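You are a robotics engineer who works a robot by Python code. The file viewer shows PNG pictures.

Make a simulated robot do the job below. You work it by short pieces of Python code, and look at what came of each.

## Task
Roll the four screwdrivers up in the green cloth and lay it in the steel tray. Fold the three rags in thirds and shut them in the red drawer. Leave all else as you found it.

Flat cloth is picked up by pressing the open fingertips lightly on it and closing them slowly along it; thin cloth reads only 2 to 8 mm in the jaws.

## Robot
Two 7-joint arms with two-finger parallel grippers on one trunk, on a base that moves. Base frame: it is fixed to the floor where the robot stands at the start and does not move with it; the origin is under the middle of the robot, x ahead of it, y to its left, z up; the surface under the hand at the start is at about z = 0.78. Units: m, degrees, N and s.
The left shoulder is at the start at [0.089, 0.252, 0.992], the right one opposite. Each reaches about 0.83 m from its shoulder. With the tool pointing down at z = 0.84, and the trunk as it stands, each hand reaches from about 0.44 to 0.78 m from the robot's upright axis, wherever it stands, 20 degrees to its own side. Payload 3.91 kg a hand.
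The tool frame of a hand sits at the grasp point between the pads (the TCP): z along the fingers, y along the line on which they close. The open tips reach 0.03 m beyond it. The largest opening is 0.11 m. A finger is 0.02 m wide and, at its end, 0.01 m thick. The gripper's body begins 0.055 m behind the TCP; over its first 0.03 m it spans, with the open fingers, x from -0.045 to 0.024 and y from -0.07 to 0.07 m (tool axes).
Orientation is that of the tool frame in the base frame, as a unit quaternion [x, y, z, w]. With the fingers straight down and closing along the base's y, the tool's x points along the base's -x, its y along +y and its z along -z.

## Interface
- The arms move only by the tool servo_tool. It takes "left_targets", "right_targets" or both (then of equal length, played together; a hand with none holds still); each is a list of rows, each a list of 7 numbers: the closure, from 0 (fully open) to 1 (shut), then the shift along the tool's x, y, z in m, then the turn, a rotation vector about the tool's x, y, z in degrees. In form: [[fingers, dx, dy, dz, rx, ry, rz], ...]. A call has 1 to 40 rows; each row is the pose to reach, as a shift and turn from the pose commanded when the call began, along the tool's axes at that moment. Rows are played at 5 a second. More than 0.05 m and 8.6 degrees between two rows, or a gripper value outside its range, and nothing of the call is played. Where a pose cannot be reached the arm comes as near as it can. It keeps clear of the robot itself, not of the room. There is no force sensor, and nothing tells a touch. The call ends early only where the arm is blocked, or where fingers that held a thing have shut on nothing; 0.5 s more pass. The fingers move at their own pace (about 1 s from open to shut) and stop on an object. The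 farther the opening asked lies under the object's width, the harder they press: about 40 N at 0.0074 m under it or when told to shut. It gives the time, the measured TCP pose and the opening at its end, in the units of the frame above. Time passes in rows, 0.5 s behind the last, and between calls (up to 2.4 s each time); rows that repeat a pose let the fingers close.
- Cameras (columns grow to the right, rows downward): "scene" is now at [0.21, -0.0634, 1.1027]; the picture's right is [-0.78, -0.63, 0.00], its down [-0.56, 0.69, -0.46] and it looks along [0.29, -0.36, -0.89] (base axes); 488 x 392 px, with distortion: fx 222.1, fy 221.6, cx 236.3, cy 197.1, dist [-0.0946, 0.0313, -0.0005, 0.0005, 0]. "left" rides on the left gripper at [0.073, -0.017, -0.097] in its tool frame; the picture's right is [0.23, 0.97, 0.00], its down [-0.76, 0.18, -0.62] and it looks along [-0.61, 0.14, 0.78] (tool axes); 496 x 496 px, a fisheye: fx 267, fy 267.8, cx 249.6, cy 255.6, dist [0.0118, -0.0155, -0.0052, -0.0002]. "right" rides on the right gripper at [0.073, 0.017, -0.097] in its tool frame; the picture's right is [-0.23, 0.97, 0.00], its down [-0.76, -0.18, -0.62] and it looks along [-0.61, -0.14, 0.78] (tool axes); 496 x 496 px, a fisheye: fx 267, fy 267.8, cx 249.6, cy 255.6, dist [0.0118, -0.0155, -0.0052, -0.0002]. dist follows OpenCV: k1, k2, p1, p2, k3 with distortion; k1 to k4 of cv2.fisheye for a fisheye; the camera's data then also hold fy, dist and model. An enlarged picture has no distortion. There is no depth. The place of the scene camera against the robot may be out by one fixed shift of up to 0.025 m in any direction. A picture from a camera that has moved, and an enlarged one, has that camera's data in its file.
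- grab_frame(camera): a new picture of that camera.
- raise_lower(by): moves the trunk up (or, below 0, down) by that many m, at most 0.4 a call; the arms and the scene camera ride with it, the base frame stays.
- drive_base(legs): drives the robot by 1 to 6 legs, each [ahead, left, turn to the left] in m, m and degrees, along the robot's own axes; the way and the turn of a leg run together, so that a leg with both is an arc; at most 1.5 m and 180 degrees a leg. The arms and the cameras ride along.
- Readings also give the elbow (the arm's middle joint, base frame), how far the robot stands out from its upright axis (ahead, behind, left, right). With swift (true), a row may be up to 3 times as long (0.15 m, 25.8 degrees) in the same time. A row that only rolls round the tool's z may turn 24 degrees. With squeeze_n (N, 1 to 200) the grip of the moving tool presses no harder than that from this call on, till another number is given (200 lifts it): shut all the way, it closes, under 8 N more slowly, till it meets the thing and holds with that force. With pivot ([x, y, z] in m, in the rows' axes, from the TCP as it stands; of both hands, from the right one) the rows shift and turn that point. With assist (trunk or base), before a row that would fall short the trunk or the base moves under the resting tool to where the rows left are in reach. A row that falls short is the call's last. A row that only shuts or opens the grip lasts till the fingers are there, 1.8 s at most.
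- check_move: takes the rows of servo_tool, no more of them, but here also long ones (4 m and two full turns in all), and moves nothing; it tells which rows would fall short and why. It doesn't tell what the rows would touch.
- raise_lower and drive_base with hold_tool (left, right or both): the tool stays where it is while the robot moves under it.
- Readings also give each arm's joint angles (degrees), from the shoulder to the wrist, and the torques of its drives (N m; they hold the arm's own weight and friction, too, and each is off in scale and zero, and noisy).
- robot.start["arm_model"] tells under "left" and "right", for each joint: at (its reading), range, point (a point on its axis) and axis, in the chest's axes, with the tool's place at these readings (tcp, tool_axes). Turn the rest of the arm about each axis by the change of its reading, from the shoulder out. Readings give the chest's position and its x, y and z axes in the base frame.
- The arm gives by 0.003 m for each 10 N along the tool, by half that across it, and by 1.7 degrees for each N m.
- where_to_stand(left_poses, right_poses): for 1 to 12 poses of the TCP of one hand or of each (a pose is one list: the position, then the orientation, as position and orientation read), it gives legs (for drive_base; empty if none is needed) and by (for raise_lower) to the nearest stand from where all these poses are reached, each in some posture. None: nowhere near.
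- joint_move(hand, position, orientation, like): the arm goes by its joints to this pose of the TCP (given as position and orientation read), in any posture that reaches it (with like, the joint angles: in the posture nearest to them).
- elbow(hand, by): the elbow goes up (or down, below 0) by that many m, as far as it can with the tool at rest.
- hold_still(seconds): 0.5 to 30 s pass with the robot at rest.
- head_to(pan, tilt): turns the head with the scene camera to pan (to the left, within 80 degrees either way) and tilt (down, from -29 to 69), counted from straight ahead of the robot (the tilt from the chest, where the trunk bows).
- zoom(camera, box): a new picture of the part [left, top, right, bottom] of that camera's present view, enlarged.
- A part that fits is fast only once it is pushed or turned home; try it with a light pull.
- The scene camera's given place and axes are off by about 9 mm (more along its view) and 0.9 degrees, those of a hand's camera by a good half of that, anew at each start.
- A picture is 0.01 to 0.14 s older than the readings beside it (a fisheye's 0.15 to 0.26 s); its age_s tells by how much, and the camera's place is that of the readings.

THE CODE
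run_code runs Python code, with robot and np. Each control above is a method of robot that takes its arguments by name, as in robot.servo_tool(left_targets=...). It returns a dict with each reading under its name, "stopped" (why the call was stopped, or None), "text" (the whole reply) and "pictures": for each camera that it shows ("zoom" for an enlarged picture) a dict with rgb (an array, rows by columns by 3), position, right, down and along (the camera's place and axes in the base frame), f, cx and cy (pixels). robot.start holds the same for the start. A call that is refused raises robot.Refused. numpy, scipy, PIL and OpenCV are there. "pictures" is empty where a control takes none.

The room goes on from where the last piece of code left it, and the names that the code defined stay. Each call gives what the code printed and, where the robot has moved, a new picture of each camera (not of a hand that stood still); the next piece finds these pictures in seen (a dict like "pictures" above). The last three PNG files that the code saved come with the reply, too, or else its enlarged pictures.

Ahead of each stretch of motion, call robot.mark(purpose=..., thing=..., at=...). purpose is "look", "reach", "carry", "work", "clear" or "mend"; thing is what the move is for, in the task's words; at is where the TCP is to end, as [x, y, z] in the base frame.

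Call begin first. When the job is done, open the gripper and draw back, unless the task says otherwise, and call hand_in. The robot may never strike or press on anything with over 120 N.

Request:
begin()

```text
The code runs in /workdir/runs/start0.
t: 0.0
left_position: [0.3598, -0.0691, 0.8282]
left_orientation: [-0.005, 1.0, -0.003, 0.001]
left_width: 0.1099
left_joint angles: [123.5, 1.6, -83.3, 109.3, 89.5, -96.9, 108.0]
left_joint torques: [15.94, 0.28, 7.36, 1.24, -0.03, -0.03, -0.01]
left_elbow: [0.4229, 0.232, 0.9801]
right_position: [0.3243, -0.4589, 0.873]
right_orientation: [0.003, 1.0, -0.001, 0.002]
right_width: 0.1099
right_joint angles: [-46.4, 78.2, 98.2, 131.2, 98.9, -102.4, 30.5]
right_joint torques: [4.66, 1.06, 7.19, -1.16, 0.04, -0.07, -0.05]
right_elbow: [0.05, -0.584, 0.9908]
trunk travel left (down, up): [-0.251, 0.263]
robot x, y, heading: [-0.0002, 0.0026, -0.1]
stands out: [0.48, 0.32, 0.31, 0.65]
chest position: [0.0734, -0.0001, 1.0039]
chest axes: [[0.8074, 0.0, -0.59], [0.0, 1.0, 0.0], [0.59, 0.0, 0.8074]]
head pan, tilt: [-51.1, 62.4]
at 0 s; pictures: scene, right, left
```

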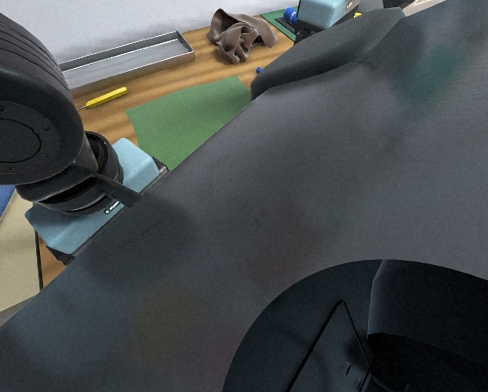

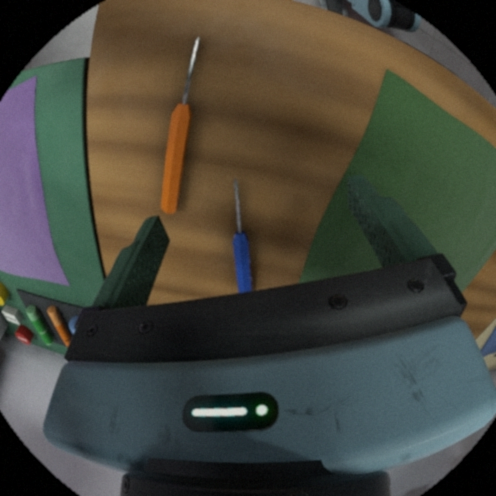

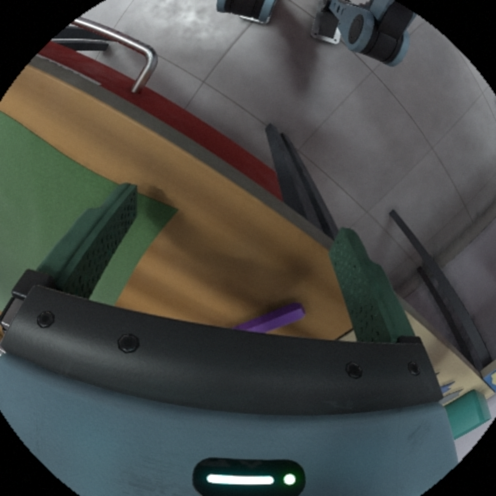

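```python
s=robot.start
for k,v in s.items():
    if k=='pictures':
        for c,p in v.items():
            print(c,{kk:(vv if kk!='rgb' else vv.shape) for kk,vv in p.items()})
    else: print(k,':',v)
print([m for m in dir(robot) if not m.startswith('_')])
import os; print(os.getcwd(), os.listdir('.'))
```

```text
stopped : None
text : t: 0.0
left_position: [0.3598, -0.0691, 0.8282]
left_orientation: [-0.005, 1.0, -0.003, 0.001]
left_width: 0.1099
left_joint angles: [123.5, 1.6, -83.3, 109.3, 89.5, -96.9, 108.0]
left_joint torques: [15.94, 0.28, 7.36, 1.24, -0.03, -0.03, -0.01]
left_elbow: [0.4229, 0.232, 0.9801]
right_position: [0.3243, -0.4589, 0.873]
right_orientation: [0.003, 1.0, -0.001, 0.002]
right_width: 0.1099
right_joint angles: [-46.4, 78.2, 98.2, 131.2, 98.9, -102.4, 30.5]
right_joint torques: [4.66, 1.06, 7.19, -1.16, 0.04, -0.07, -0.05]
right_elbow: [0.05, -0.584, 0.9908]
trunk travel left (down, up): [-0.251, 0.263]
robot x, y, heading: [-0.0002, 0.0026, -0.1]
stands out: [0.48, 0.32, 0.31, 0.65]
chest position: [0.0734, -0.0001, 1.0039]
chest axes: [[0.8074, 0.0, -0.59], [0.0, 1.0, 0.0], [0.59, 0.0, 0.8074]]
head pan, tilt: [-51.1, 62.4]
t : 0.0
left_position : [0.3598, -0.0691, 0.8282]
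left_orientation : [-0.005, 1.0, -0.003, 0.001]
left_width : 0.1099
left_joint angles : [123.5, 1.6, -83.3, 109.3, 89.5, -96.9, 108.0]
left_joint torques : [15.94, 0.28, 7.36, 1.24, -0.03, -0.03, -0.01]
left_elbow : [0.4229, 0.232, 0.9801]
right_position : [0.3243, -0.4589, 0.873]
right_orientation : [0.003, 1.0, -0.001, 0.002]
right_width : 0.1099
right_joint angles : [-46.4, 78.2, 98.2, 131.2, 98.9, -102.4, 30.5]
right_joint torques : [4.66, 1.06, 7.19, -1.16, 0.04, -0.07, -0.05]
right_elbow : [0.05, -0.584, 0.9908]
trunk travel left (down, up) : [-0.251, 0.263]
robot x, y, heading : [-0.0002, 0.0026, -0.1]
stands out : [0.48, 0.32, 0.31, 0.65]
chest position : [0.0734, -0.0001, 1.0039]
chest axes : [[0.8074, 0.0, -0.59], [0.0, 1.0, 0.0], [0.59, 0.0, 0.8074]]
head pan, tilt : [-51.1, 62.4]
scene {'position': array([ 0.21  , -0.0634,  1.1027]), 'right': array([-0.7781, -0.6281,  0.    ]), 'down': array([-0.5564,  0.6893, -0.464 ]), 'along': array([ 0.2914, -0.361 , -0.8858]), 'f': 222.1, 'cx': 236.3, 'cy': 197.1, 'fy': 221.6, 'dist': array([-0.0946,  0.0313, -0.0005,  0.0005,  0.    ]), 'model': 'radial', 'age_s': 0.04, 'rgb': (392, 488, 3)}
right {'position': array([ 0.2509, -0.4425,  0.969 ]), 'right': array([2.306e-01, 9.730e-01, 8.000e-04]), 'down': array([ 0.7569, -0.1799,  0.6282]), 'along': array([ 0.6114, -0.1443, -0.778 ]), 'f': 267.0, 'cx': 249.6, 'cy': 255.6, 'fy': 267.8, 'dist': array([ 0.0118, -0.0155, -0.0052, -0.0002]), 'model': 'fisheye', 'age_s': 0.187, 'rgb': (496, 496, 3)}
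left {'position': array([ 0.2863, -0.0859,  0.9263]), 'right': array([-0.2367,  0.9716, -0.0049]), 'down': array([0.7583, 0.188 , 0.6242]), 'along': array([ 0.6074,  0.1441, -0.7812]), 'f': 267.0, 'cx': 249.6, 'cy': 255.6, 'fy': 267.8, 'dist': array([ 0.0118, -0.0155, -0.0052, -0.0002]), 'model': 'fisheye', 'age_s': 0.172, 'rgb': (496, 496, 3)}
arm_model : {'left': {'at': [123.49, 1.62, -83.28, 109.29, 89.5, -96.87, 107.96], 'range': [[-66.0, 170.0], [-23.0, 147.0], [-147.0, 147.0], [2.0, 144.0], [-164.0, 164.0], [-115.0, 115.0], [-172.0, 172.0]], 'point': [[0.02, 0.182, 0.0], [0.02, 0.252, 0.0], [0.1032, 0.2548, 0.0551], [0.2962, 0.2316, 0.187], [0.2885, 0.1295, 0.1963], [0.2228, -0.0681, 0.1805], [0.2553, -0.0685, 0.1361]], 'axis': [[0.0, -1.0, 0.0], [-0.5518, 0.0, 0.834], [-0.8337, -0.0282, -0.5516], [0.5507, -0.117, -0.8264], [0.3144, 0.9463, 0.0755], [-0.7683, 0.3004, -0.5652], [-0.5911, 0.0057, 0.8066]], 'slides': [False, False, False, False, False, False, False], 'tcp': [0.3351, -0.0692, 0.0272], 'tool_axes': [[-0.8066, -0.0084, -0.591], [-0.0034, 0.9999, -0.0096], [0.5911, -0.0057, -0.8066]]}, 'right': {'at': [-46.43, 78.23, 98.2, 131.17, 98.93, -102.37, 30.53], 'range': [[-66.0, 170.0], [-23.0, 147.0], [-147.0, 147.0], [2.0, 144.0], [-164.0, 164.0], [-115.0, 115.0], [-172.0, 172.0]], 'point': [[0.02, -0.182, 0.0], [0.02, -0.252, 0.0], [0.0052, -0.3497, -0.014], [-0.0111, -0.5839, -0.0237], [0.0517, -0.5616, 0.0546], [0.167, -0.4587, 0.1952], [0.1997, -0.4588, 0.1509]], 'axis': [[0.0, -1.0, 0.0], [-0.6892, 0.0, 0.7246], [-0.1478, -0.979, -0.1406], [-0.7833, 0.0291, 0.6209], [0.5518, 0.4924, 0.6731], [0.4042, -0.8639, 0.3005], [0.5943, -0.0017, -0.8042]], 'slides': [False, False, False, False, False, False, False], 'tcp': [0.2799, -0.459, 0.0424], 'tool_axes': [[-0.8042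, 0.0049, -0.5943], [0.005, 1.0, 0.0016], [0.5943, -0.0017, -0.8042]]}}
['Refused', 'start']
/workdir/runs/start0 ['now.json', '.link', '.new', '.mark', '.shown', 'printed.txt', 'pics']
at 0 s; pictures: none, as the robot has not moved
```

```python
from PIL import Image
import cv2, json
from scipy.spatial.transform import Rotation as R
def save(img,name,scale=1):
    im=Image.fromarray(img)
    if scale!=1: im=im.resize((int(im.width*scale),int(im.height*scale)),Image.LANCZOS)
    im.save(name)
robot.mark(purpose="look",thing="the bench",at=[0.36,-0.07,0.83])
r=robot.head_to(pan=-35,tilt=30)
print(r['text'])
p=robot.grab_frame(camera='scene')['pictures']['scene']
print({k:v for k,v in p.items() if k!='rgb'})
save(p['rgb'],'a.png',2)
```

```text
t: 1.4
left_position: [0.3598, -0.0691, 0.8282]
left_orientation: [-0.005, 1.0, -0.003, 0.001]
left_width: 0.1099
left_joint angles: [123.5, 1.6, -83.3, 109.3, 89.5, -96.9, 108.0]
left_joint torques: [15.62, 0.29, 7.4, 0.74, -0.07, -0.01, 0.0]
left_elbow: [0.4229, 0.232, 0.9801]
right_position: [0.3243, -0.4589, 0.873]
right_orientation: [0.003, 1.0, -0.001, 0.002]
right_width: 0.1099
right_joint angles: [-46.4, 78.2, 98.2, 131.2, 98.9, -102.4, 30.5]
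right_joint torques: [4.69, 1.0, 7.17, -1.14, 0.04, -0.05, -0.04]
right_elbow: [0.05, -0.584, 0.9908]
trunk travel left (down, up): [-0.251, 0.263]
robot x, y, heading: [-0.0002, 0.0026, -0.1]
stands out: [0.48, 0.32, 0.31, 0.65]
chest position: [0.0734, -0.0001, 1.0039]
chest axes: [[0.8074, 0.0, -0.59], [0.0, 1.0, 0.0], [0.59, 0.0, 0.8074]]
head pan, tilt: [-34.9, 29.9]
{'position': array([ 0.2599, -0.0706,  1.1623]), 'right': array([-0.5728, -0.8197,  0.    ]), 'down': array([-0.4088,  0.2856, -0.8668]), 'along': array([ 0.7105, -0.4965, -0.4987]), 'f': 222.1, 'cx': 236.3, 'cy': 197.1, 'fy': 221.6, 'dist': array([-0.0946,  0.0313, -0.0005,  0.0005,  0.    ]), 'model': 'radial', 'age_s': 0.051}
at 1 s; pictures: scene, a.png
```

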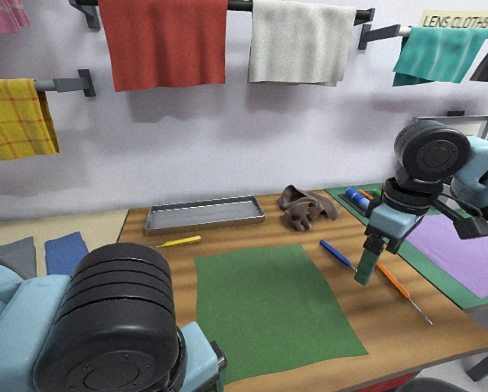

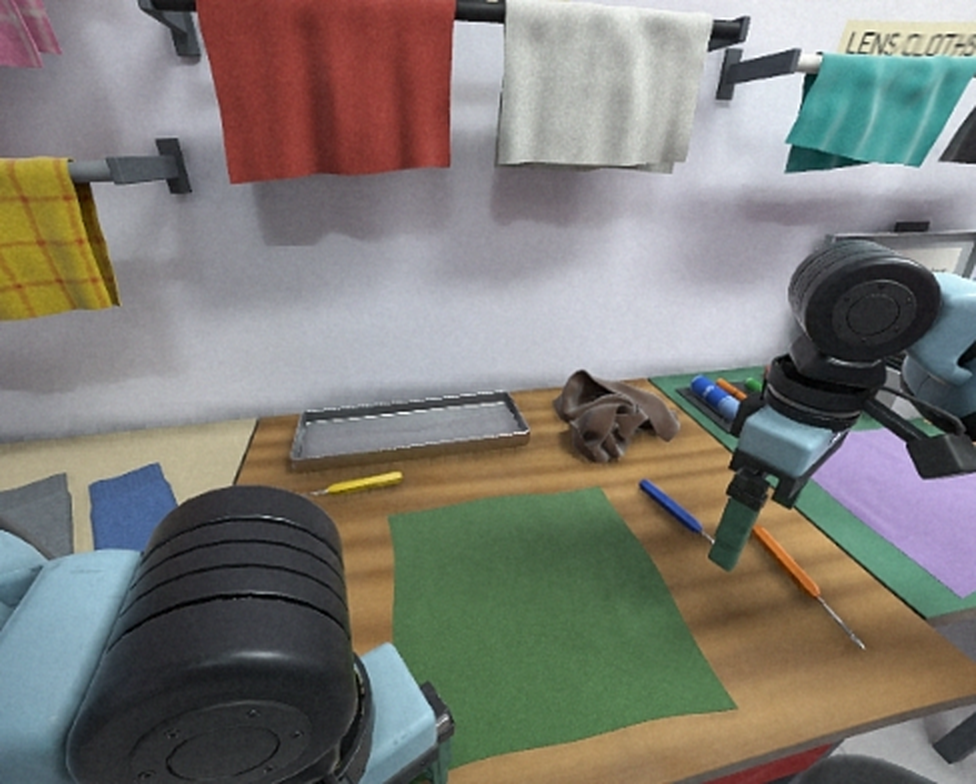

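```python
P={}
P['s1']=p
z=robot.zoom(camera='scene',box=[130,170,370,270])['pictures']['zoom']
save(z['rgb'],'z1.png')
print({k:(v if k!='rgb' else v.shape) for k,v in z.items()})
r=robot.head_to(pan=20,tilt=30)
p=robot.grab_frame(camera='scene')['pictures']['scene']
P['s2']=p
print({k:v for k,v in p.items() if k!='rgb'})
save(p['rgb'],'a.png',2)
```

```text
{'position': array([ 0.2599, -0.0706,  1.1623]), 'right': array([-0.5728, -0.8197,  0.    ]), 'down': array([-0.4088,  0.2856, -0.8668]), 'along': array([ 0.7105, -0.4965, -0.4987]), 'f': 435.5, 'cx': 215.0, 'cy': 148.5, 'age_s': 0.051, 'rgb': (392, 488, 3)}
{'position': array([0.2746, 0.0421, 1.1623]), 'right': array([ 0.3423, -0.9396,  0.    ]), 'down': array([-0.4687, -0.1708, -0.8667]), 'along': array([ 0.8143,  0.2967, -0.4989]), 'f': 222.1, 'cx': 236.3, 'cy': 197.1, 'fy': 221.6, 'dist': array([-0.0946,  0.0313, -0.0005,  0.0005,  0.    ]), 'model': 'radial', 'age_s': 0.054}
at 3 s; pictures: scene, z1.png, a.png
```

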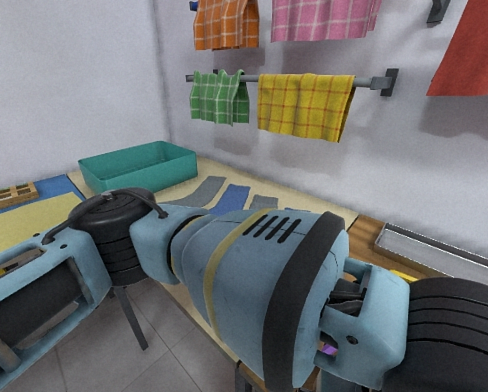

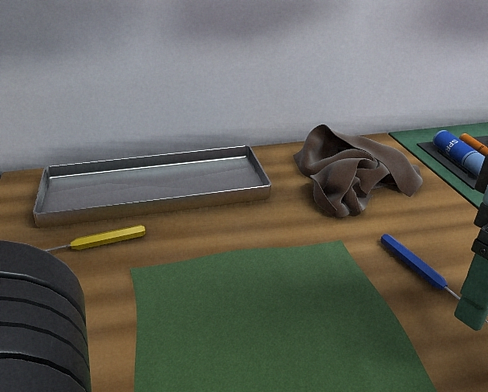

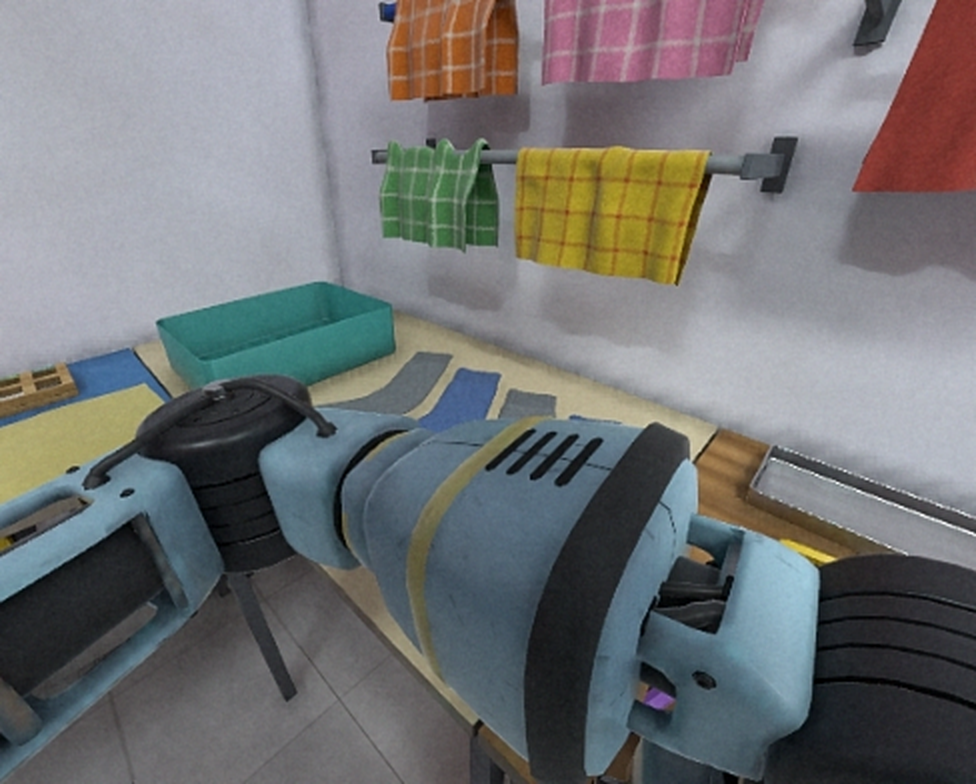

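```python
z=robot.zoom(camera='scene',box=[150,150,330,250])['pictures']['zoom']
save(z['rgb'],'z1.png',2)
r=robot.head_to(pan=75,tilt=20)
p=robot.grab_frame(camera='scene')['pictures']['scene']
P['s3']=p
save(p['rgb'],'a.png',2)
r=robot.head_to(pan=-78,tilt=20)
p=robot.grab_frame(camera='scene')['pictures']['scene']
P['s4']=p
save(p['rgb'],'b.png',2)
```

```text
at 7 s; pictures: scene, z1.png, a.png, b.png
```

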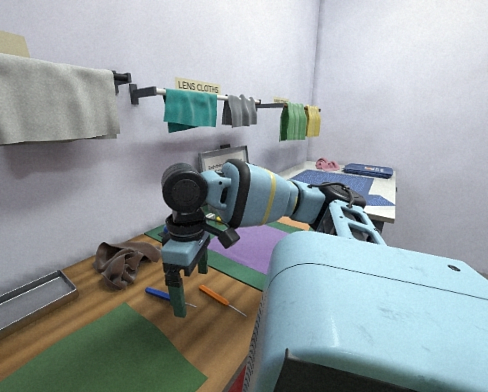

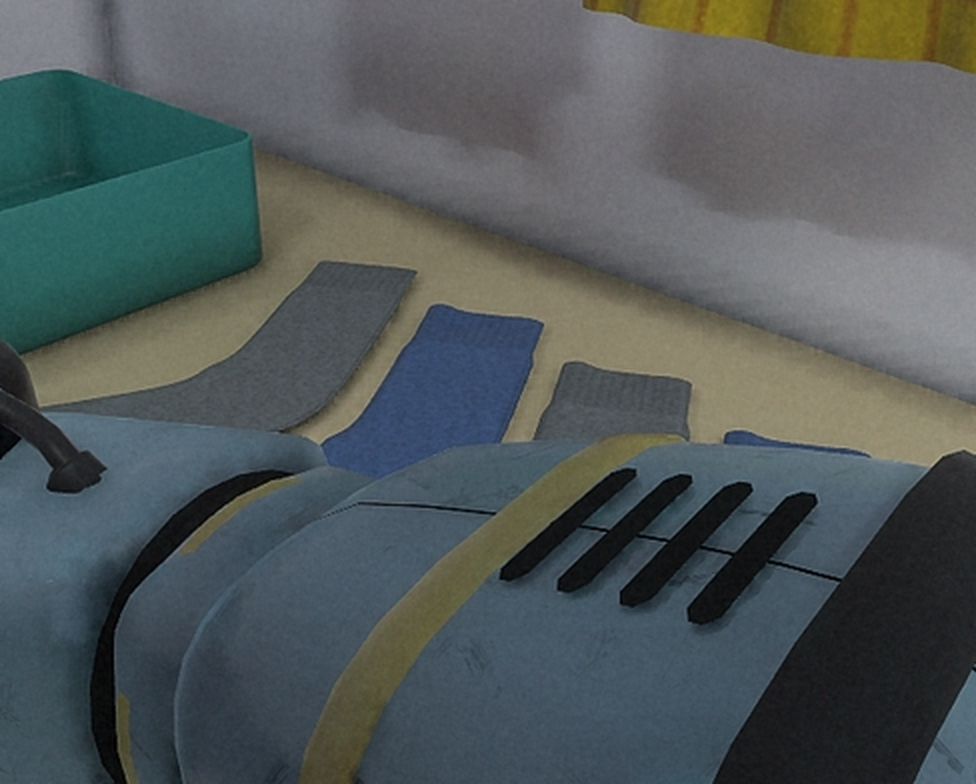

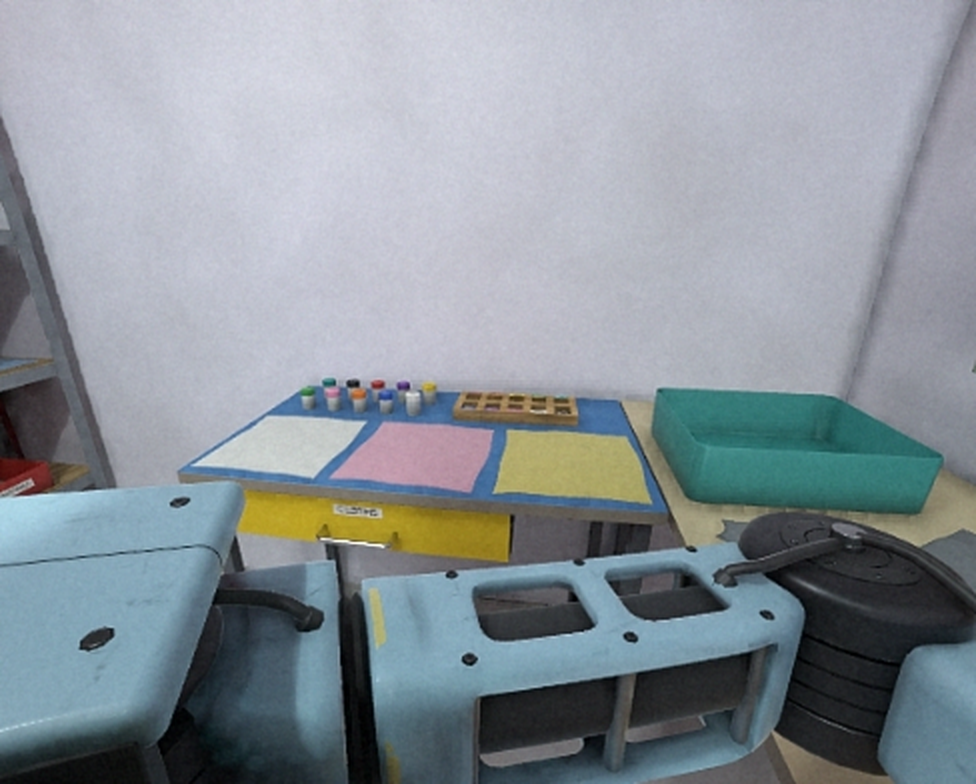

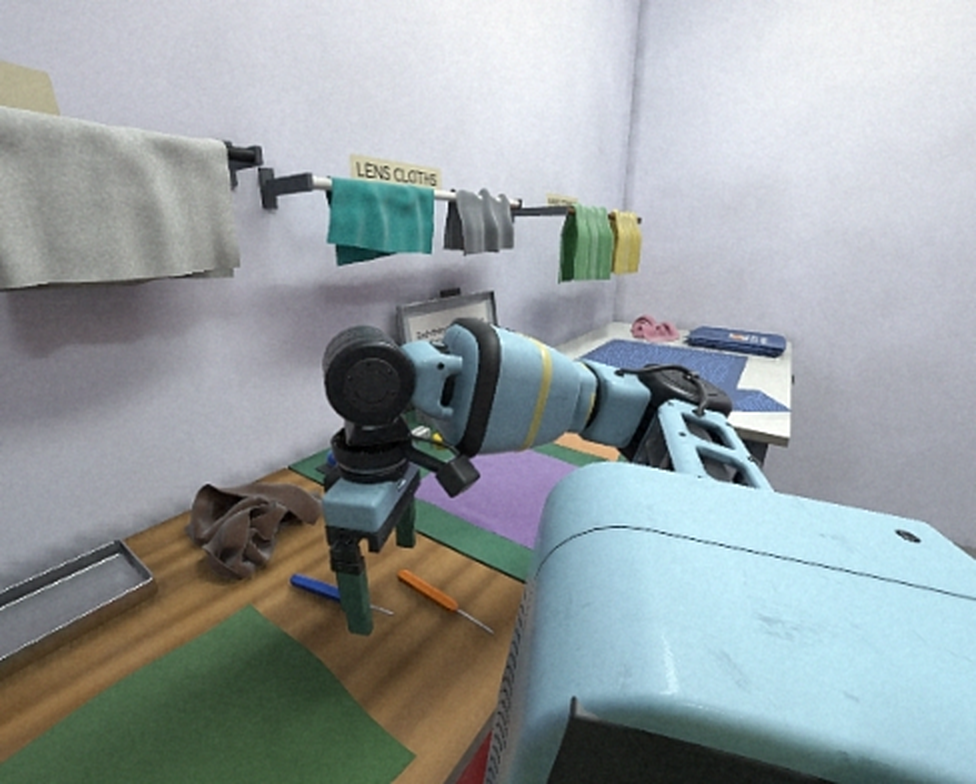

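```python
z=robot.zoom(camera='scene',box=[260,85,330,145])['pictures']['zoom']
save(z['rgb'],'z1.png',1.5)
z=robot.zoom(camera='scene',box=[185,135,405,265])['pictures']['zoom']
save(z['rgb'],'z2.png',2)
r=robot.head_to(pan=-35,tilt=0)
p=robot.grab_frame(camera='scene')['pictures']['scene']
P['s5']=p
save(p['rgb'],'a.png',2)
```

```text
at 9 s; pictures: scene, z1.png, z2.png, a.png
```

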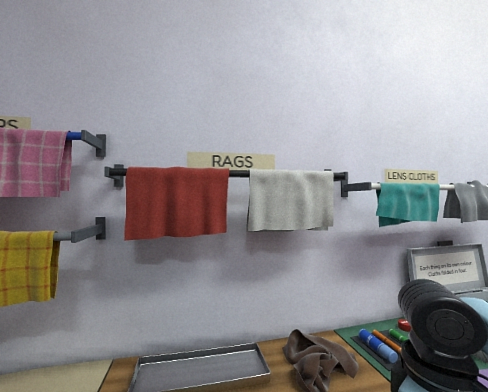

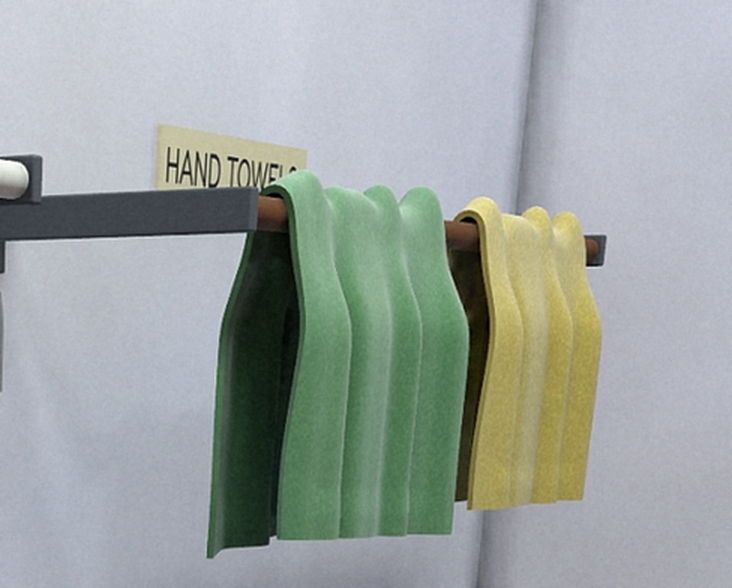

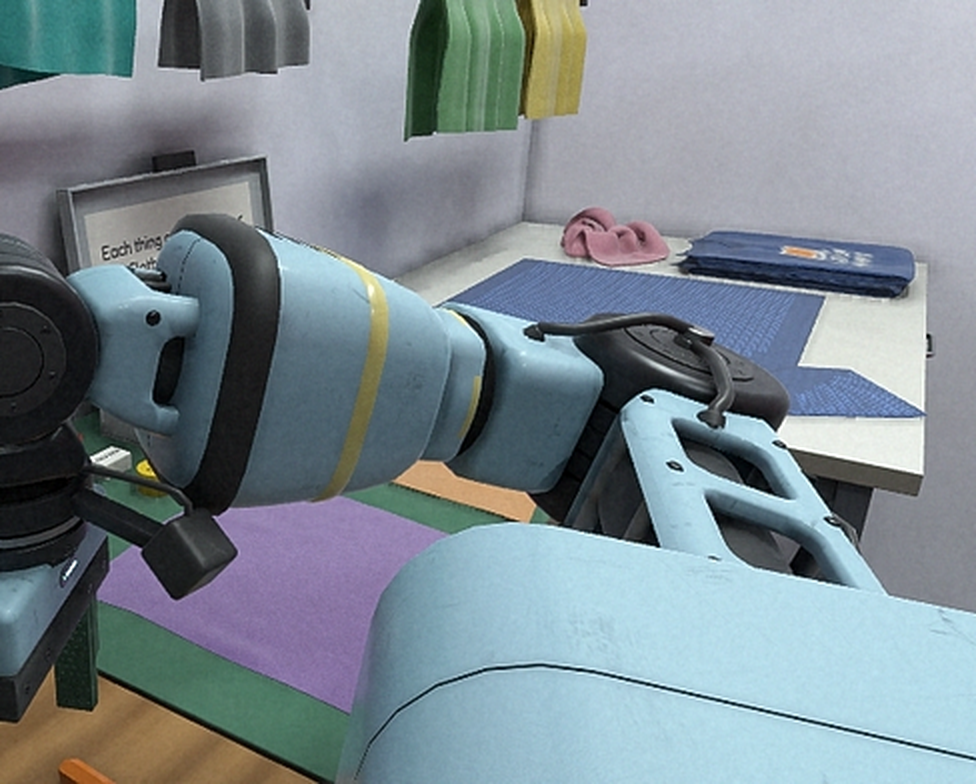

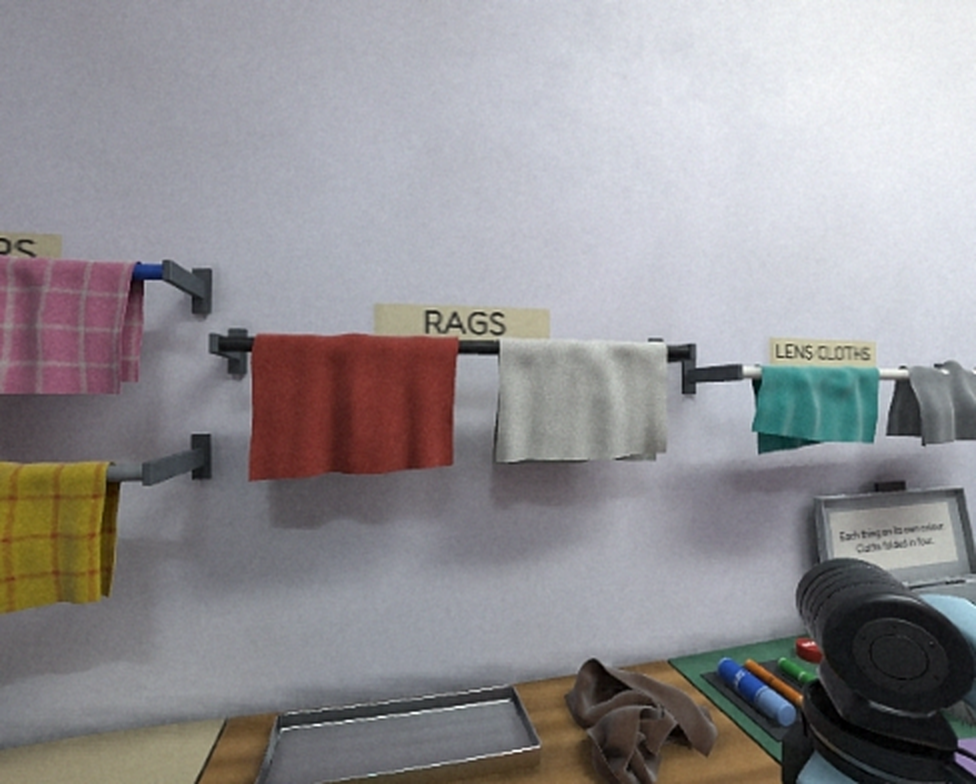

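```python
lib = r'''
import numpy as np, cv2
from PIL import Image, ImageDraw
from scipy.spatial.transform import Rotation as R
def save(img,name,scale=1):
    im=Image.fromarray(img)
    if scale!=1: im=im.resize((int(im.width*scale),int(im.height*scale)),Image.LANCZOS)
    im.save(name)
def camR(p): return np.array([p['right'],p['down'],p['along']],float)
def proj(p,X):
    X=np.asarray(X,float); sh=X.shape[:-1]
    c=(X.reshape(-1,3)-np.asarray(p['position']))@camR(p).T
    f=p['f']; fy=p.get('fy',f); m=p.get('model')
    if m=='fisheye':
        r=np.hypot(c[:,0],c[:,1]); th=np.arctan2(r,c[:,2]); k=p['dist']
        td=th*(1+k[0]*th**2+k[1]*th**4+k[2]*th**6+k[3]*th**8)
        s=td/np.maximum(r,1e-9); x=c[:,0]*s; y=c[:,1]*s
        bad=th>1.25
    else:
        z=np.where(c[:,2]>1e-6,c[:,2],1e-6); x=c[:,0]/z; y=c[:,1]/z; bad=c[:,2]<1e-3
        if m=='radial':
            k1,k2,p1,p2,k3=p['dist']; r2=x*x+y*y; g=1+k1*r2+k2*r2**2+k3*r2**3
            x,y=x*g+2*p1*x*y+p2*(r2+2*x*x), y*g+p1*(r2+2*y*y)+2*p2*x*y
    uv=np.stack([f*x+p['cx'],fy*y+p['cy']],-1); uv[bad]=-1e4
    return uv.reshape(sh+(2,))
def ray(p,uv):
    uv=np.asarray(uv,float).reshape(-1,2); f=p['f']; fy=p.get('fy',f); m=p.get('model')
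    x=(uv[:,0]-p['cx'])/f; y=(uv[:,1]-p['cy'])/fy
    if m=='fisheye':
        td=np.hypot(x,y); th=td.copy(); k=p['dist']
        for i in range(30): th=td/(1+k[0]*th**2+k[1]*th**4+k[2]*th**6+k[3]*th**8)
        s=np.sin(th)/np.maximum(td,1e-9); d=np.stack([x*s,y*s,np.cos(th)],-1)
    else:
        if m=='radial':
            k1,k2,p1,p2,k3=p['dist']; x0,y0=x.copy(),y.copy()
            for i in range(30):
                r2=x*x+y*y; g=1+k1*r2+k2*r2**2+k3*r2**3
                x,y=(x0-2*p1*x*y-p2*(r2+2*x*x))/g,(y0-p1*(r2+2*y*y)-2*p2*x*y)/g
        d=np.stack([x,y,np.ones_like(x)],-1); d/=np.linalg.norm(d,axis=1)[:,None]
    return d@camR(p)
def hit(p,uv,z):
    d=ray(p,uv); o=np.asarray(p['position'],float)
    X=o+d*((z-o[2])/d[:,2])[:,None]
    return X[0] if np.asarray(uv).ndim==1 else X
def tri(obs):
    A=np.zeros((3,3)); b=np.zeros(3); L=[]
    for p,uv in obs:
        d=ray(p,uv)[0]; M=np.eye(3)-np.outer(d,d); A+=M; b+=M@np.asarray(p['position']); L.append((M,np.asarray(p['position'])))
    X=np.linalg.solve(A,b)
    return X,[float(np.linalg.norm(M@(X-o))) for M,o in L]
'''
open('lib.py','w').write(lib); exec(lib)
P['l0']=robot.start['pictures']['left']; P['r0']=robot.start['pictures']['right']; P['s0']=robot.start['pictures']['scene']
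def ortho(p,x0,x1,y0,y1,z,res=0.001):
    xs=np.arange(x1,x0,-res); ys=np.arange(y1,y0,-res)
    X,Y=np.meshgrid(xs,ys,indexing='ij')
    uv=proj(p,np.stack([X,Y,np.full_like(X,z)],-1)).astype(np.float32)
    return cv2.remap(p['rgb'],uv[...,0],uv[...,1],cv2.INTER_CUBIC)
ims=[ortho(P[k],0,1.0,-0.9,0.3,0.78,0.002) for k in ['s1','s4','l0','r0']]
save(np.vstack([np.hstack(ims[:2]),np.hstack(ims[2:])]),'a.png')
# corners
for name,k,uv in [('cloth FR','s1',(368,355)),('cloth BR','s1',(300,244)),('cloth BL','s1',(194,258)),('cloth FR','r0',(387,69)),('cloth FL','l0',(178,210)),('orange tip','s1',(432,325)),('orange tip','r0',(198,37))]:
    print(name,k,hit(P[k],uv,0.78).round(3))
print(tri([(P['s1'],(368,355)),(P['r0'],(387,69))]))
print(tri([(P['s1'],(432,325)),(P['r0'],(198,37))]))
```

```text
cloth FR s1 [ 0.272 -0.334  0.78 ]
cloth BR s1 [ 0.515 -0.447  0.78 ]
cloth BL s1 [ 0.625 -0.205  0.78 ]
cloth FR r0 [ 0.258 -0.345  0.78 ]
cloth FL l0 [ 0.375 -0.112  0.78 ]
orange tip s1 [ 0.228 -0.474  0.78 ]
orange tip r0 [ 0.216 -0.468  0.78 ]
(array([ 0.26564123, -0.34006807,  0.77063548]), [0.006910117541671167, 0.006910117541671282])
(array([ 0.22351206, -0.46628016,  0.78920164]), [0.005723038198036883, 0.005723038198036963])
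at 9 s; pictures: a.png
```

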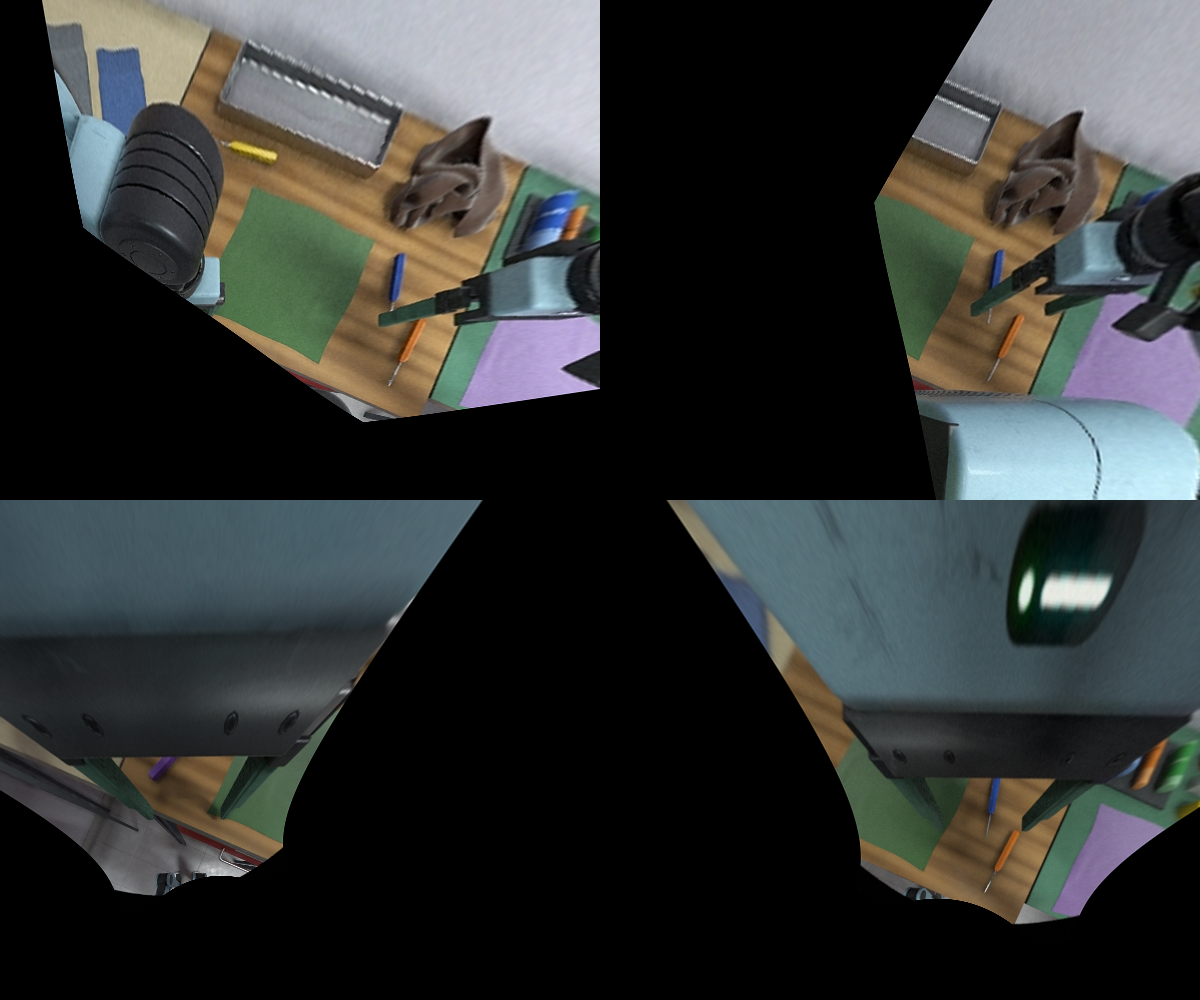

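```python
lib2 = r'''
AM=robot.start['arm_model']
def fk_chest(h,q,full=False):
    m=AM[h]; Rm=np.eye(3); t=np.zeros(3); pts=[]; axs=[]
    for i in range(7):
        a=np.array(m['axis'][i]); a=a/np.linalg.norm(a); p=np.array(m['point'][i])
        pts.append(Rm@p+t); axs.append(Rm@a)
        Ri=R.from_rotvec(a*np.radians(q[i]-m['at'][i])).as_matrix()
        t=Rm@(p-Ri@p)+t; Rm=Rm@Ri
    tcp=Rm@np.array(m['tcp'])+t; Rt=Rm@np.array(m['tool_axes']).T
    return (tcp,Rt,np.array(pts),np.array(axs)) if full else (tcp,Rt)
def chest_of(r): return np.array(r['chest position']),np.array(r['chest axes']).T
def fk(h,q,ch,full=False):
    o=fk_chest(h,q,True); c,Rc=ch
    return (Rc@o[0]+c,Rc@o[1],o[2]@Rc.T+c,o[3]@Rc.T) if full else (Rc@o[0]+c,Rc@o[1])
def ik(h,pos,Rt,ch,q0,it=100,margin=3):
    q=np.array(q0,float); rg=np.array(AM[h]['range']); lo,hi=rg[:,0]+margin,rg[:,1]-margin
    for k in range(it):
        p,Rm,pts,axs=fk(h,q,ch,True)
        e=np.r_[pos-p,0.2*R.from_matrix(Rt@Rm.T).as_rotvec()]
        if np.linalg.norm(e)<3e-4: break
        J=np.vstack([np.cross(axs,p-pts).T,0.2*axs.T])
        w=np.ones(7)
        for _ in range(3):
            Jw=J*w; dq=w*(Jw.T@np.linalg.solve(Jw@Jw.T+1e-4*np.eye(6),e))
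            bad=((q<=lo+1e-6)&(dq<0))|((q>=hi-1e-6)&(dq>0))
            if not bad.any(): break
            w[bad]=0
        dq=np.degrees(dq); dq*=min(1,10/max(np.abs(dq).max(),1e-9))
        q=np.clip(q+dq,lo,hi)
    return q,np.linalg.norm(e)
'''
open('lib2.py','w').write(lib2); exec(lib2)
ch=chest_of(robot.start)
for h in ['left','right']:
    o=fk(h,robot.start[h+'_joint angles'],ch,True); print(o[0].round(3)); print(o[2].round(3))
# table edges
s1=P['s1']
for n,uv in [('BL',(129,209)),('BR',(324,189)),('FR',(462,310))]: print(n,hit(s1,uv,0.78).round(3))
print(hit(P['r0'],[(100,2),(88,100),(90,200),(300,4),(400,36),(490,100)],0.78).round(3))
print(hit(P['l0'],[(30,66),(200,160),(328,249),(352,330)],0.78).round(3))
# rail triangulation
print('red TL',tri([(P['s5'],(126,167)),(P['s1'],(99,0))]))
print('red BL',tri([(P['s5'],(125,240)),(P['s1'],(115,91)),(P['s2'],(427,95))]))
print('white BR',tri([(P['s5'],(333,226)),(P['s4'],(120,133)),(P['s1'],(343,81))]))
q=[0,1,0,0]
def Q(yaw): return list((R.from_euler('z',yaw,degrees=True)*R.from_quat([0,1,0,0])).as_quat())
a=np.radians(-23); U=np.array([np.cos(a),np.sin(a),0]); V=np.array([-np.sin(a),np.cos(a),0])
for u in [0.4,0.5,0.7,0.8]:
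    print(u,robot.where_to_stand(left_poses=[list(U*u+V*0.0+[0,0,0.81])+Q(-23)],right_poses=[list(U*u+V*-0.2+[0,0,0.81])+Q(-23)])['text'])
```

```text
[ 0.36  -0.069  0.828]
[[ 0.09   0.182  0.992]
 [ 0.09   0.252  0.992]
 [ 0.189  0.255  0.988]
 [ 0.423  0.231  0.98 ]
 [ 0.422  0.129  0.992]
 [ 0.36  -0.068  1.018]
 [ 0.36  -0.069  0.963]]
[ 0.324 -0.459  0.873]
[[ 0.09  -0.182  0.992]
 [ 0.09  -0.252  0.992]
 [ 0.069 -0.35   0.99 ]
 [ 0.05  -0.584  0.991]
 [ 0.147 -0.562  1.017]
 [ 0.323 -0.459  1.063]
 [ 0.323 -0.459  1.008]]
BL [ 0.939 -0.124  0.78 ]
BR [ 0.666 -0.755  0.78 ]
FR [ 0.205 -0.555  0.78 ]
[[ 0.153 -0.527  0.78 ]
 [ 0.227 -0.56   0.78 ]
 [ 0.306 -0.6    0.78 ]
 [ 0.206 -0.399  0.78 ]
 [ 0.231 -0.329  0.78 ]
 [ 0.277 -0.23   0.78 ]]
[[ 0.284 -0.231  0.78 ]
 [ 0.339 -0.103  0.78 ]
 [ 0.381 -0.007  0.78 ]
 [ 0.467  0.062  0.78 ]]
red TL (array([ 0.95270342, -0.17282856,  1.31601968]), [0.0023694917209383694, 0.002369491720938216])
red BL (array([ 0.80455273, -0.14600742,  1.13353717]), [0.0013011510284626658, 0.0006586960665221257, 0.0006450383568770025])
white BR (array([ 0.59841535, -0.62754385,  1.1495548 ]), [0.0012766424275035865, 0.0007380081264076519, 0.0005431693519240035])
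0.4 legs: [[0.0, 0.0, -15.0]]
by: 0.0
0.5 legs: [[0.0, 0.0, -15.0]]
by: 0.0
0.7 legs: [[0.15, -0.15, 0.0], [0.0, 0.0, -15.0]]
by: 0.0
0.8 legs: [[0.15, -0.15, 0.0], [0.0, 0.0, -30.0]]
by: 0.0
at 9 s; pictures: scene
```

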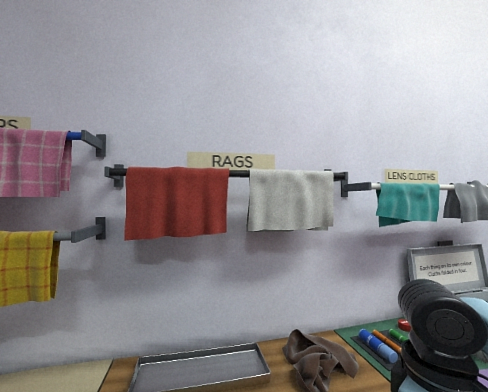

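```python
robot.mark(purpose="reach",thing="the bench with the screwdrivers",at=[0.36,-0.07,0.98])
r=robot.raise_lower(by=0.15)
print(r['text'])
r=robot.drive_base(legs=[[-0.029,-0.096,-23]],hold_tool='both')
print(r['text'])
r=robot.head_to(pan=0,tilt=48)
p=robot.grab_frame(camera='scene')['pictures']['scene']
print({k:v for k,v in p.items() if k!='rgb'})
P['s6']=p
save(p['rgb'],'a.png',2)
```

```text
t: 11.4
left_position: [0.3596, -0.069, 0.9776]
left_orientation: [-0.005, 1.0, -0.003, 0.001]
left_width: 0.1099
left_joint angles: [103.7, 0.2, -73.6, 105.2, 81.1, -108.6, 102.2]
left_joint torques: [16.4, -1.94, 7.4, 2.54, -0.03, -0.13, 0.02]
left_elbow: [0.39, 0.2241, 1.0721]
right_position: [0.3244, -0.4592, 1.0223]
right_orientation: [0.004, 1.0, -0.001, 0.003]
right_width: 0.1099
right_joint angles: [-6.8, 81.0, 53.1, 127.0, 95.4, -109.7, 32.0]
right_joint torques: [6.9, 8.18, 7.42, -0.62, 0.09, -0.19, -0.02]
right_elbow: [0.063, -0.584, 1.1051]
trunk travel left (down, up): [-0.401, 0.113]
robot x, y, heading: [-0.0002, 0.0026, -0.1]
stands out: [0.45, 0.29, 0.31, 0.65]
chest position: [0.0455, -0.0, 1.1475]
chest axes: [[0.894, 0.0001, -0.4481], [0.0, 1.0, 0.0001], [0.4481, -0.0001, 0.894]]
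head pan, tilt: [-35.0, 0.0]
t: 15.6
left_position: [0.3594, -0.0699, 0.9781]
left_orientation: [-0.001, 1.0, -0.003, 0.002]
left_width: 0.1099
left_joint angles: [96.7, 43.5, -61.6, 132.5, 88.4, -109.8, 108.2]
left_joint torques: [13.51, 2.56, 6.08, 1.01, -0.13, 0.07, -0.06]
left_elbow: [0.421, 0.2151, 1.0631]
right_position: [0.3232, -0.4598, 1.0225]
right_orientation: [0.003, 1.0, 0.0, 0.001]
right_width: 0.1099
right_joint angles: [-27.7, 143.1, 56.0, 106.1, 114.7, -73.3, 34.3]
right_joint torques: [18.53, 1.06, 7.35, -3.11, 0.04, -0.07, -0.05]
right_elbow: [0.0609, -0.6031, 1.2879]
trunk travel left (down, up): [-0.401, 0.113]
robot x, y, heading: [-0.0467, -0.089, -23.1]
stands out: [0.54, 0.29, 0.54, 0.5]
chest position: [-0.0057, -0.1056, 1.1471]
chest axes: [[0.8223, -0.3501, -0.4486], [0.3918, 0.92, 0.0001], [0.4127, -0.1759, 0.8937]]
head pan, tilt: [-35.0, 0.0]
{'position': array([ 0.1525, -0.1732,  1.2818]), 'right': array([-0.3934, -0.9194,  0.    ]), 'down': array([-0.6841,  0.2927, -0.668 ]), 'along': array([ 0.6142, -0.2628, -0.7441]), 'f': 222.1, 'cx': 236.3, 'cy': 197.1, 'fy': 221.6, 'dist': array([-0.0946,  0.0313, -0.0005,  0.0005,  0.    ]), 'model': 'radial', 'age_s': 0.054}
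at 17 s; pictures: scene, right, left, a.png
```

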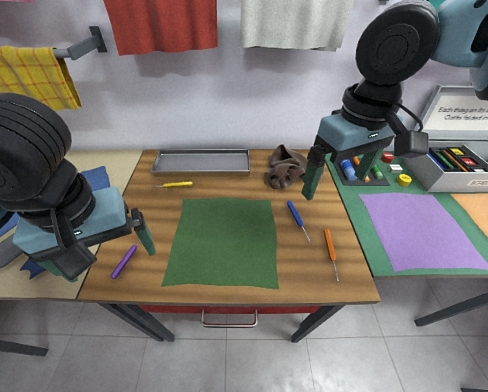

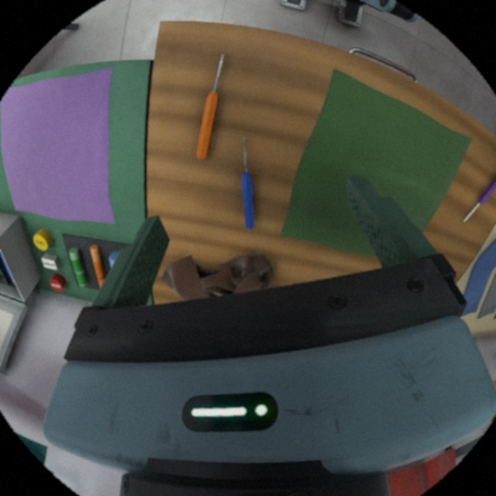

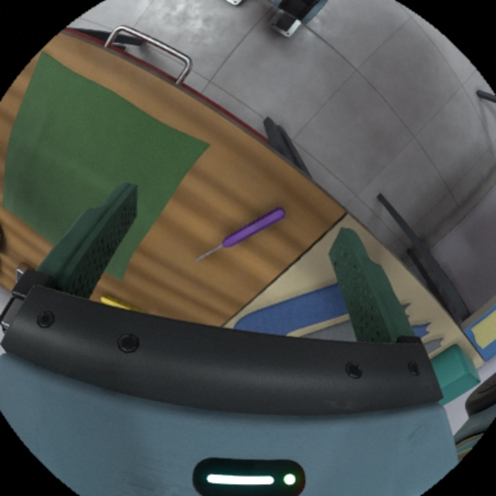

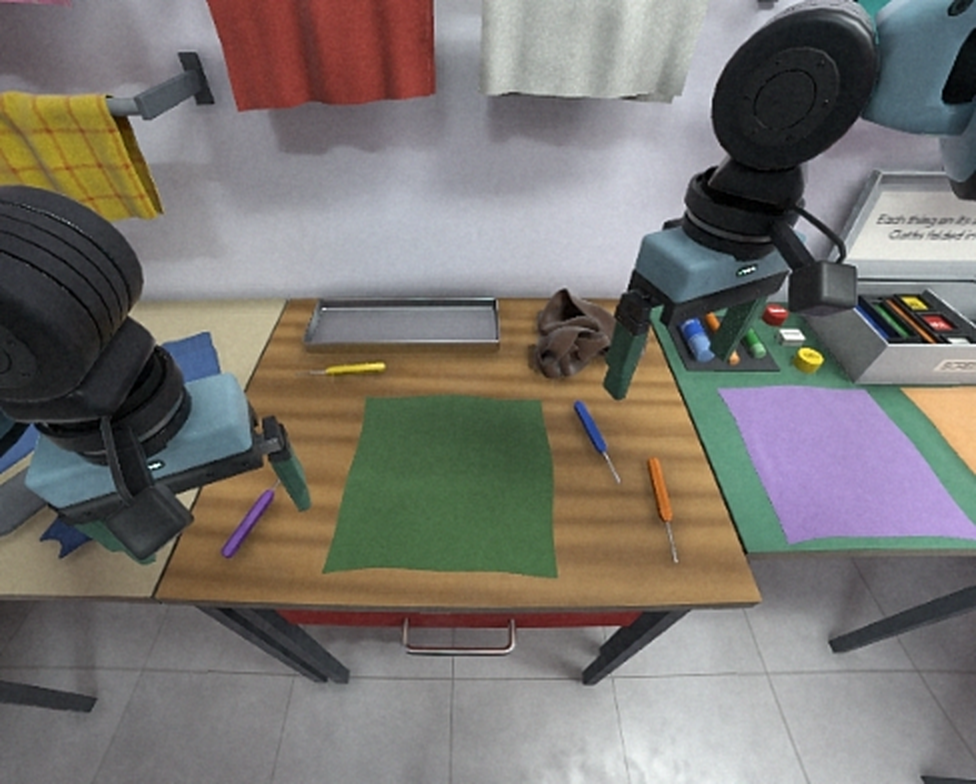

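```python
lib3=r'''
TH=np.radians(-23.0)
RT=np.array([[np.cos(TH),-np.sin(TH),0],[np.sin(TH),np.cos(TH),0],[0,0,1]])
def W(t): return np.asarray(t,float)@RT.T     # table -> base
def T(w): return np.asarray(w,float)@RT       # base -> table
ZT=0.78
CORR={}
def fix(p,cam):
    p=dict(p); p['cam']=cam
    if 'raw' not in p: p['raw']={k:np.array(p[k]) for k in ['position','right','down','along']}
    return p
def corr(p):
    c=CORR.get(p.get('cam'))
    if c is None: return p
    raw=p['raw']; Rc=np.array([raw['right'],raw['down'],raw['along']]).T
    q=dict(p); q['position']=raw['position']+Rc@c[:3]+(W(c[6:9]) if len(c)>6 else 0)
    Rn=Rc@R.from_rotvec(c[3:6]).as_matrix(); q['right'],q['down'],q['along']=Rn.T
    return q
def grab(cam): return corr(fix(robot.grab_frame(camera=cam)['pictures'][cam],cam))
def zoom(cam,box): return corr(fix(robot.zoom(camera=cam,box=[int(round(b)) for b in box])['pictures']['zoom'],cam))
def zoom_at(cam,p,t,half=40):
    c=proj(p,W(t)); H,Wd=p['rgb'].shape[:2]; hx=half*Wd/H
    cx=np.clip(c[0],hx,Wd-hx); cy=np.clip(c[1],half,H-half)
    return zoom(cam,[cx-hx,cy-half,cx+hx,cy+half])
def grid3(u0,u1,v0,v1,z,res):
    us=u1-res*np.arange(int(round((u1-u0)/res))); vs=v1-res*np.arange(int(round((v1-v0)/res)))
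    Uu,Vv=np.meshgrid(us,vs,indexing='ij')
    return W(np.stack([Uu,Vv,np.full_like(Uu,z)],-1))
def remap(ps,G):
    acc=np.zeros(G.shape[:2]+(3,)); ws=np.zeros(G.shape[:2])
    for p in ps:
        uv=proj(p,G).astype(np.float32); H,Wd=p['rgb'].shape[:2]
        w=np.clip(np.minimum(np.minimum(uv[...,0],Wd-1-uv[...,0]),np.minimum(uv[...,1],H-1-uv[...,1])),0,30)*p['f']**4/1e9
        acc+=cv2.remap(p['rgb'],uv[...,0],uv[...,1],cv2.INTER_CUBIC)*w[...,None]; ws+=w
    return (acc/np.maximum(ws,1e-9)[...,None]).astype(np.uint8)
def tiles(cam,p,G,size=110):
    uv=proj(p,G[::10,::10]).reshape(-1,2); H,Wd=p['rgb'].shape[:2]; uv=uv[uv[:,0]>-1e3]
    x0,y0=np.maximum(uv.min(0)-5,0); x1,y1=np.minimum(uv.max(0)+5,[Wd,H]); sx,sy=size,size*H/Wd
    nx=max(1,int(np.ceil((x1-x0-sx)/(sx*0.85)))+1); ny=max(1,int(np.ceil((y1-y0-sy)/(sy*0.85)))+1)
    out=[]
    for a in np.linspace(min(x0,Wd-sx),max(x1-sx,0),nx):
        for b in np.linspace(min(y0,H-sy),max(y1-sy,0),ny):
            out.append(zoom(cam,[a,b,a+sx,b+sy]))
    return out
def drawgrid(img,u1,v1,res,step=0.05,gain=1.0):
    img=np.ascontiguousarray(np.clip(255*(img/255.)**(1/gain),0,255).astype(np.uint8)); H,Wd=img.shape[:2]
    us=np.arange(np.floor(u1/step+1e-6),(u1-H*res)/step,-1)*step; vs=np.arange(np.floor(v1/step+1e-6),(v1-Wd*res)/step,-1)*step
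    for u in us:
        y=int(round((u1-u)/res)); cv2.putText(img,'%.2f'%u,(2,y+4),0,0.42,(255,255,0),1,cv2.LINE_AA)
        for v in vs:
            x=int(round((v1-v)/res)); cv2.drawMarker(img,(x,y),(255,255,255),cv2.MARKER_CROSS,5,1)
    for v in vs:
        x=int(round((v1-v)/res)); cv2.putText(img,'%.2f'%v,(x-18,H-4),0,0.42,(0,255,255),1,cv2.LINE_AA)
    return img
def top(name,box=(0.32,0.94,-0.48,0.28),z=None,res=0.0008,cam='scene',ps=None,size=110,gain=1.15,step=0.05):
    G=grid3(*box,ZT if z is None else z,res)
    if ps is None:
        p=grab(cam); ps=[p]+tiles(cam,p,G,size)
    img=remap(ps,G)
    if name: save(drawgrid(img,box[1],box[3],res,step,gain),name)
    return img,ps
'''
open('lib3.py','w').write(lib3); exec(lib3)
import time; t0=time.time()
img,S6=top('a.png'); print(len(S6),time.time()-t0)
P['l1']=grab('left'); P['r1']=grab('right')
img,L1=top('b.png',cam='left',size=200)
img,R1=top('c.png',cam='right',size=200)
last=r
print(r['text'])
```

```text
13 6.0605785846710205
t: 17.1
left_position: [0.3595, -0.0699, 0.9781]
left_orientation: [-0.001, 1.0, -0.003, 0.002]
left_width: 0.1099
left_joint angles: [96.7, 43.5, -61.6, 132.5, 88.4, -109.8, 108.2]
left_joint torques: [14.06, 2.0, 5.16, 1.2, -0.07, 0.02, 0.0]
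left_elbow: [0.421, 0.2151, 1.0631]
right_position: [0.3233, -0.4599, 1.0226]
right_orientation: [0.003, 1.0, 0.0, 0.002]
right_width: 0.1099
right_joint angles: [-27.6, 143.0, 56.0, 106.1, 114.7, -73.3, 34.3]
right_joint torques: [17.92, 1.41, 7.4, -3.19, 0.04, -0.07, -0.05]
right_elbow: [0.0598, -0.6031, 1.288]
trunk travel left (down, up): [-0.401, 0.113]
robot x, y, heading: [-0.0467, -0.0891, -23.1]
stands out: [0.54, 0.29, 0.54, 0.5]
chest position: [-0.0055, -0.1055, 1.1471]
chest axes: [[0.8222, -0.3502, -0.4487], [0.3919, 0.92, 0.0], [0.4128, -0.1758, 0.8937]]
head pan, tilt: [-0.1, 48.1]
at 17 s; pictures: a.png, b.png, c.png
```

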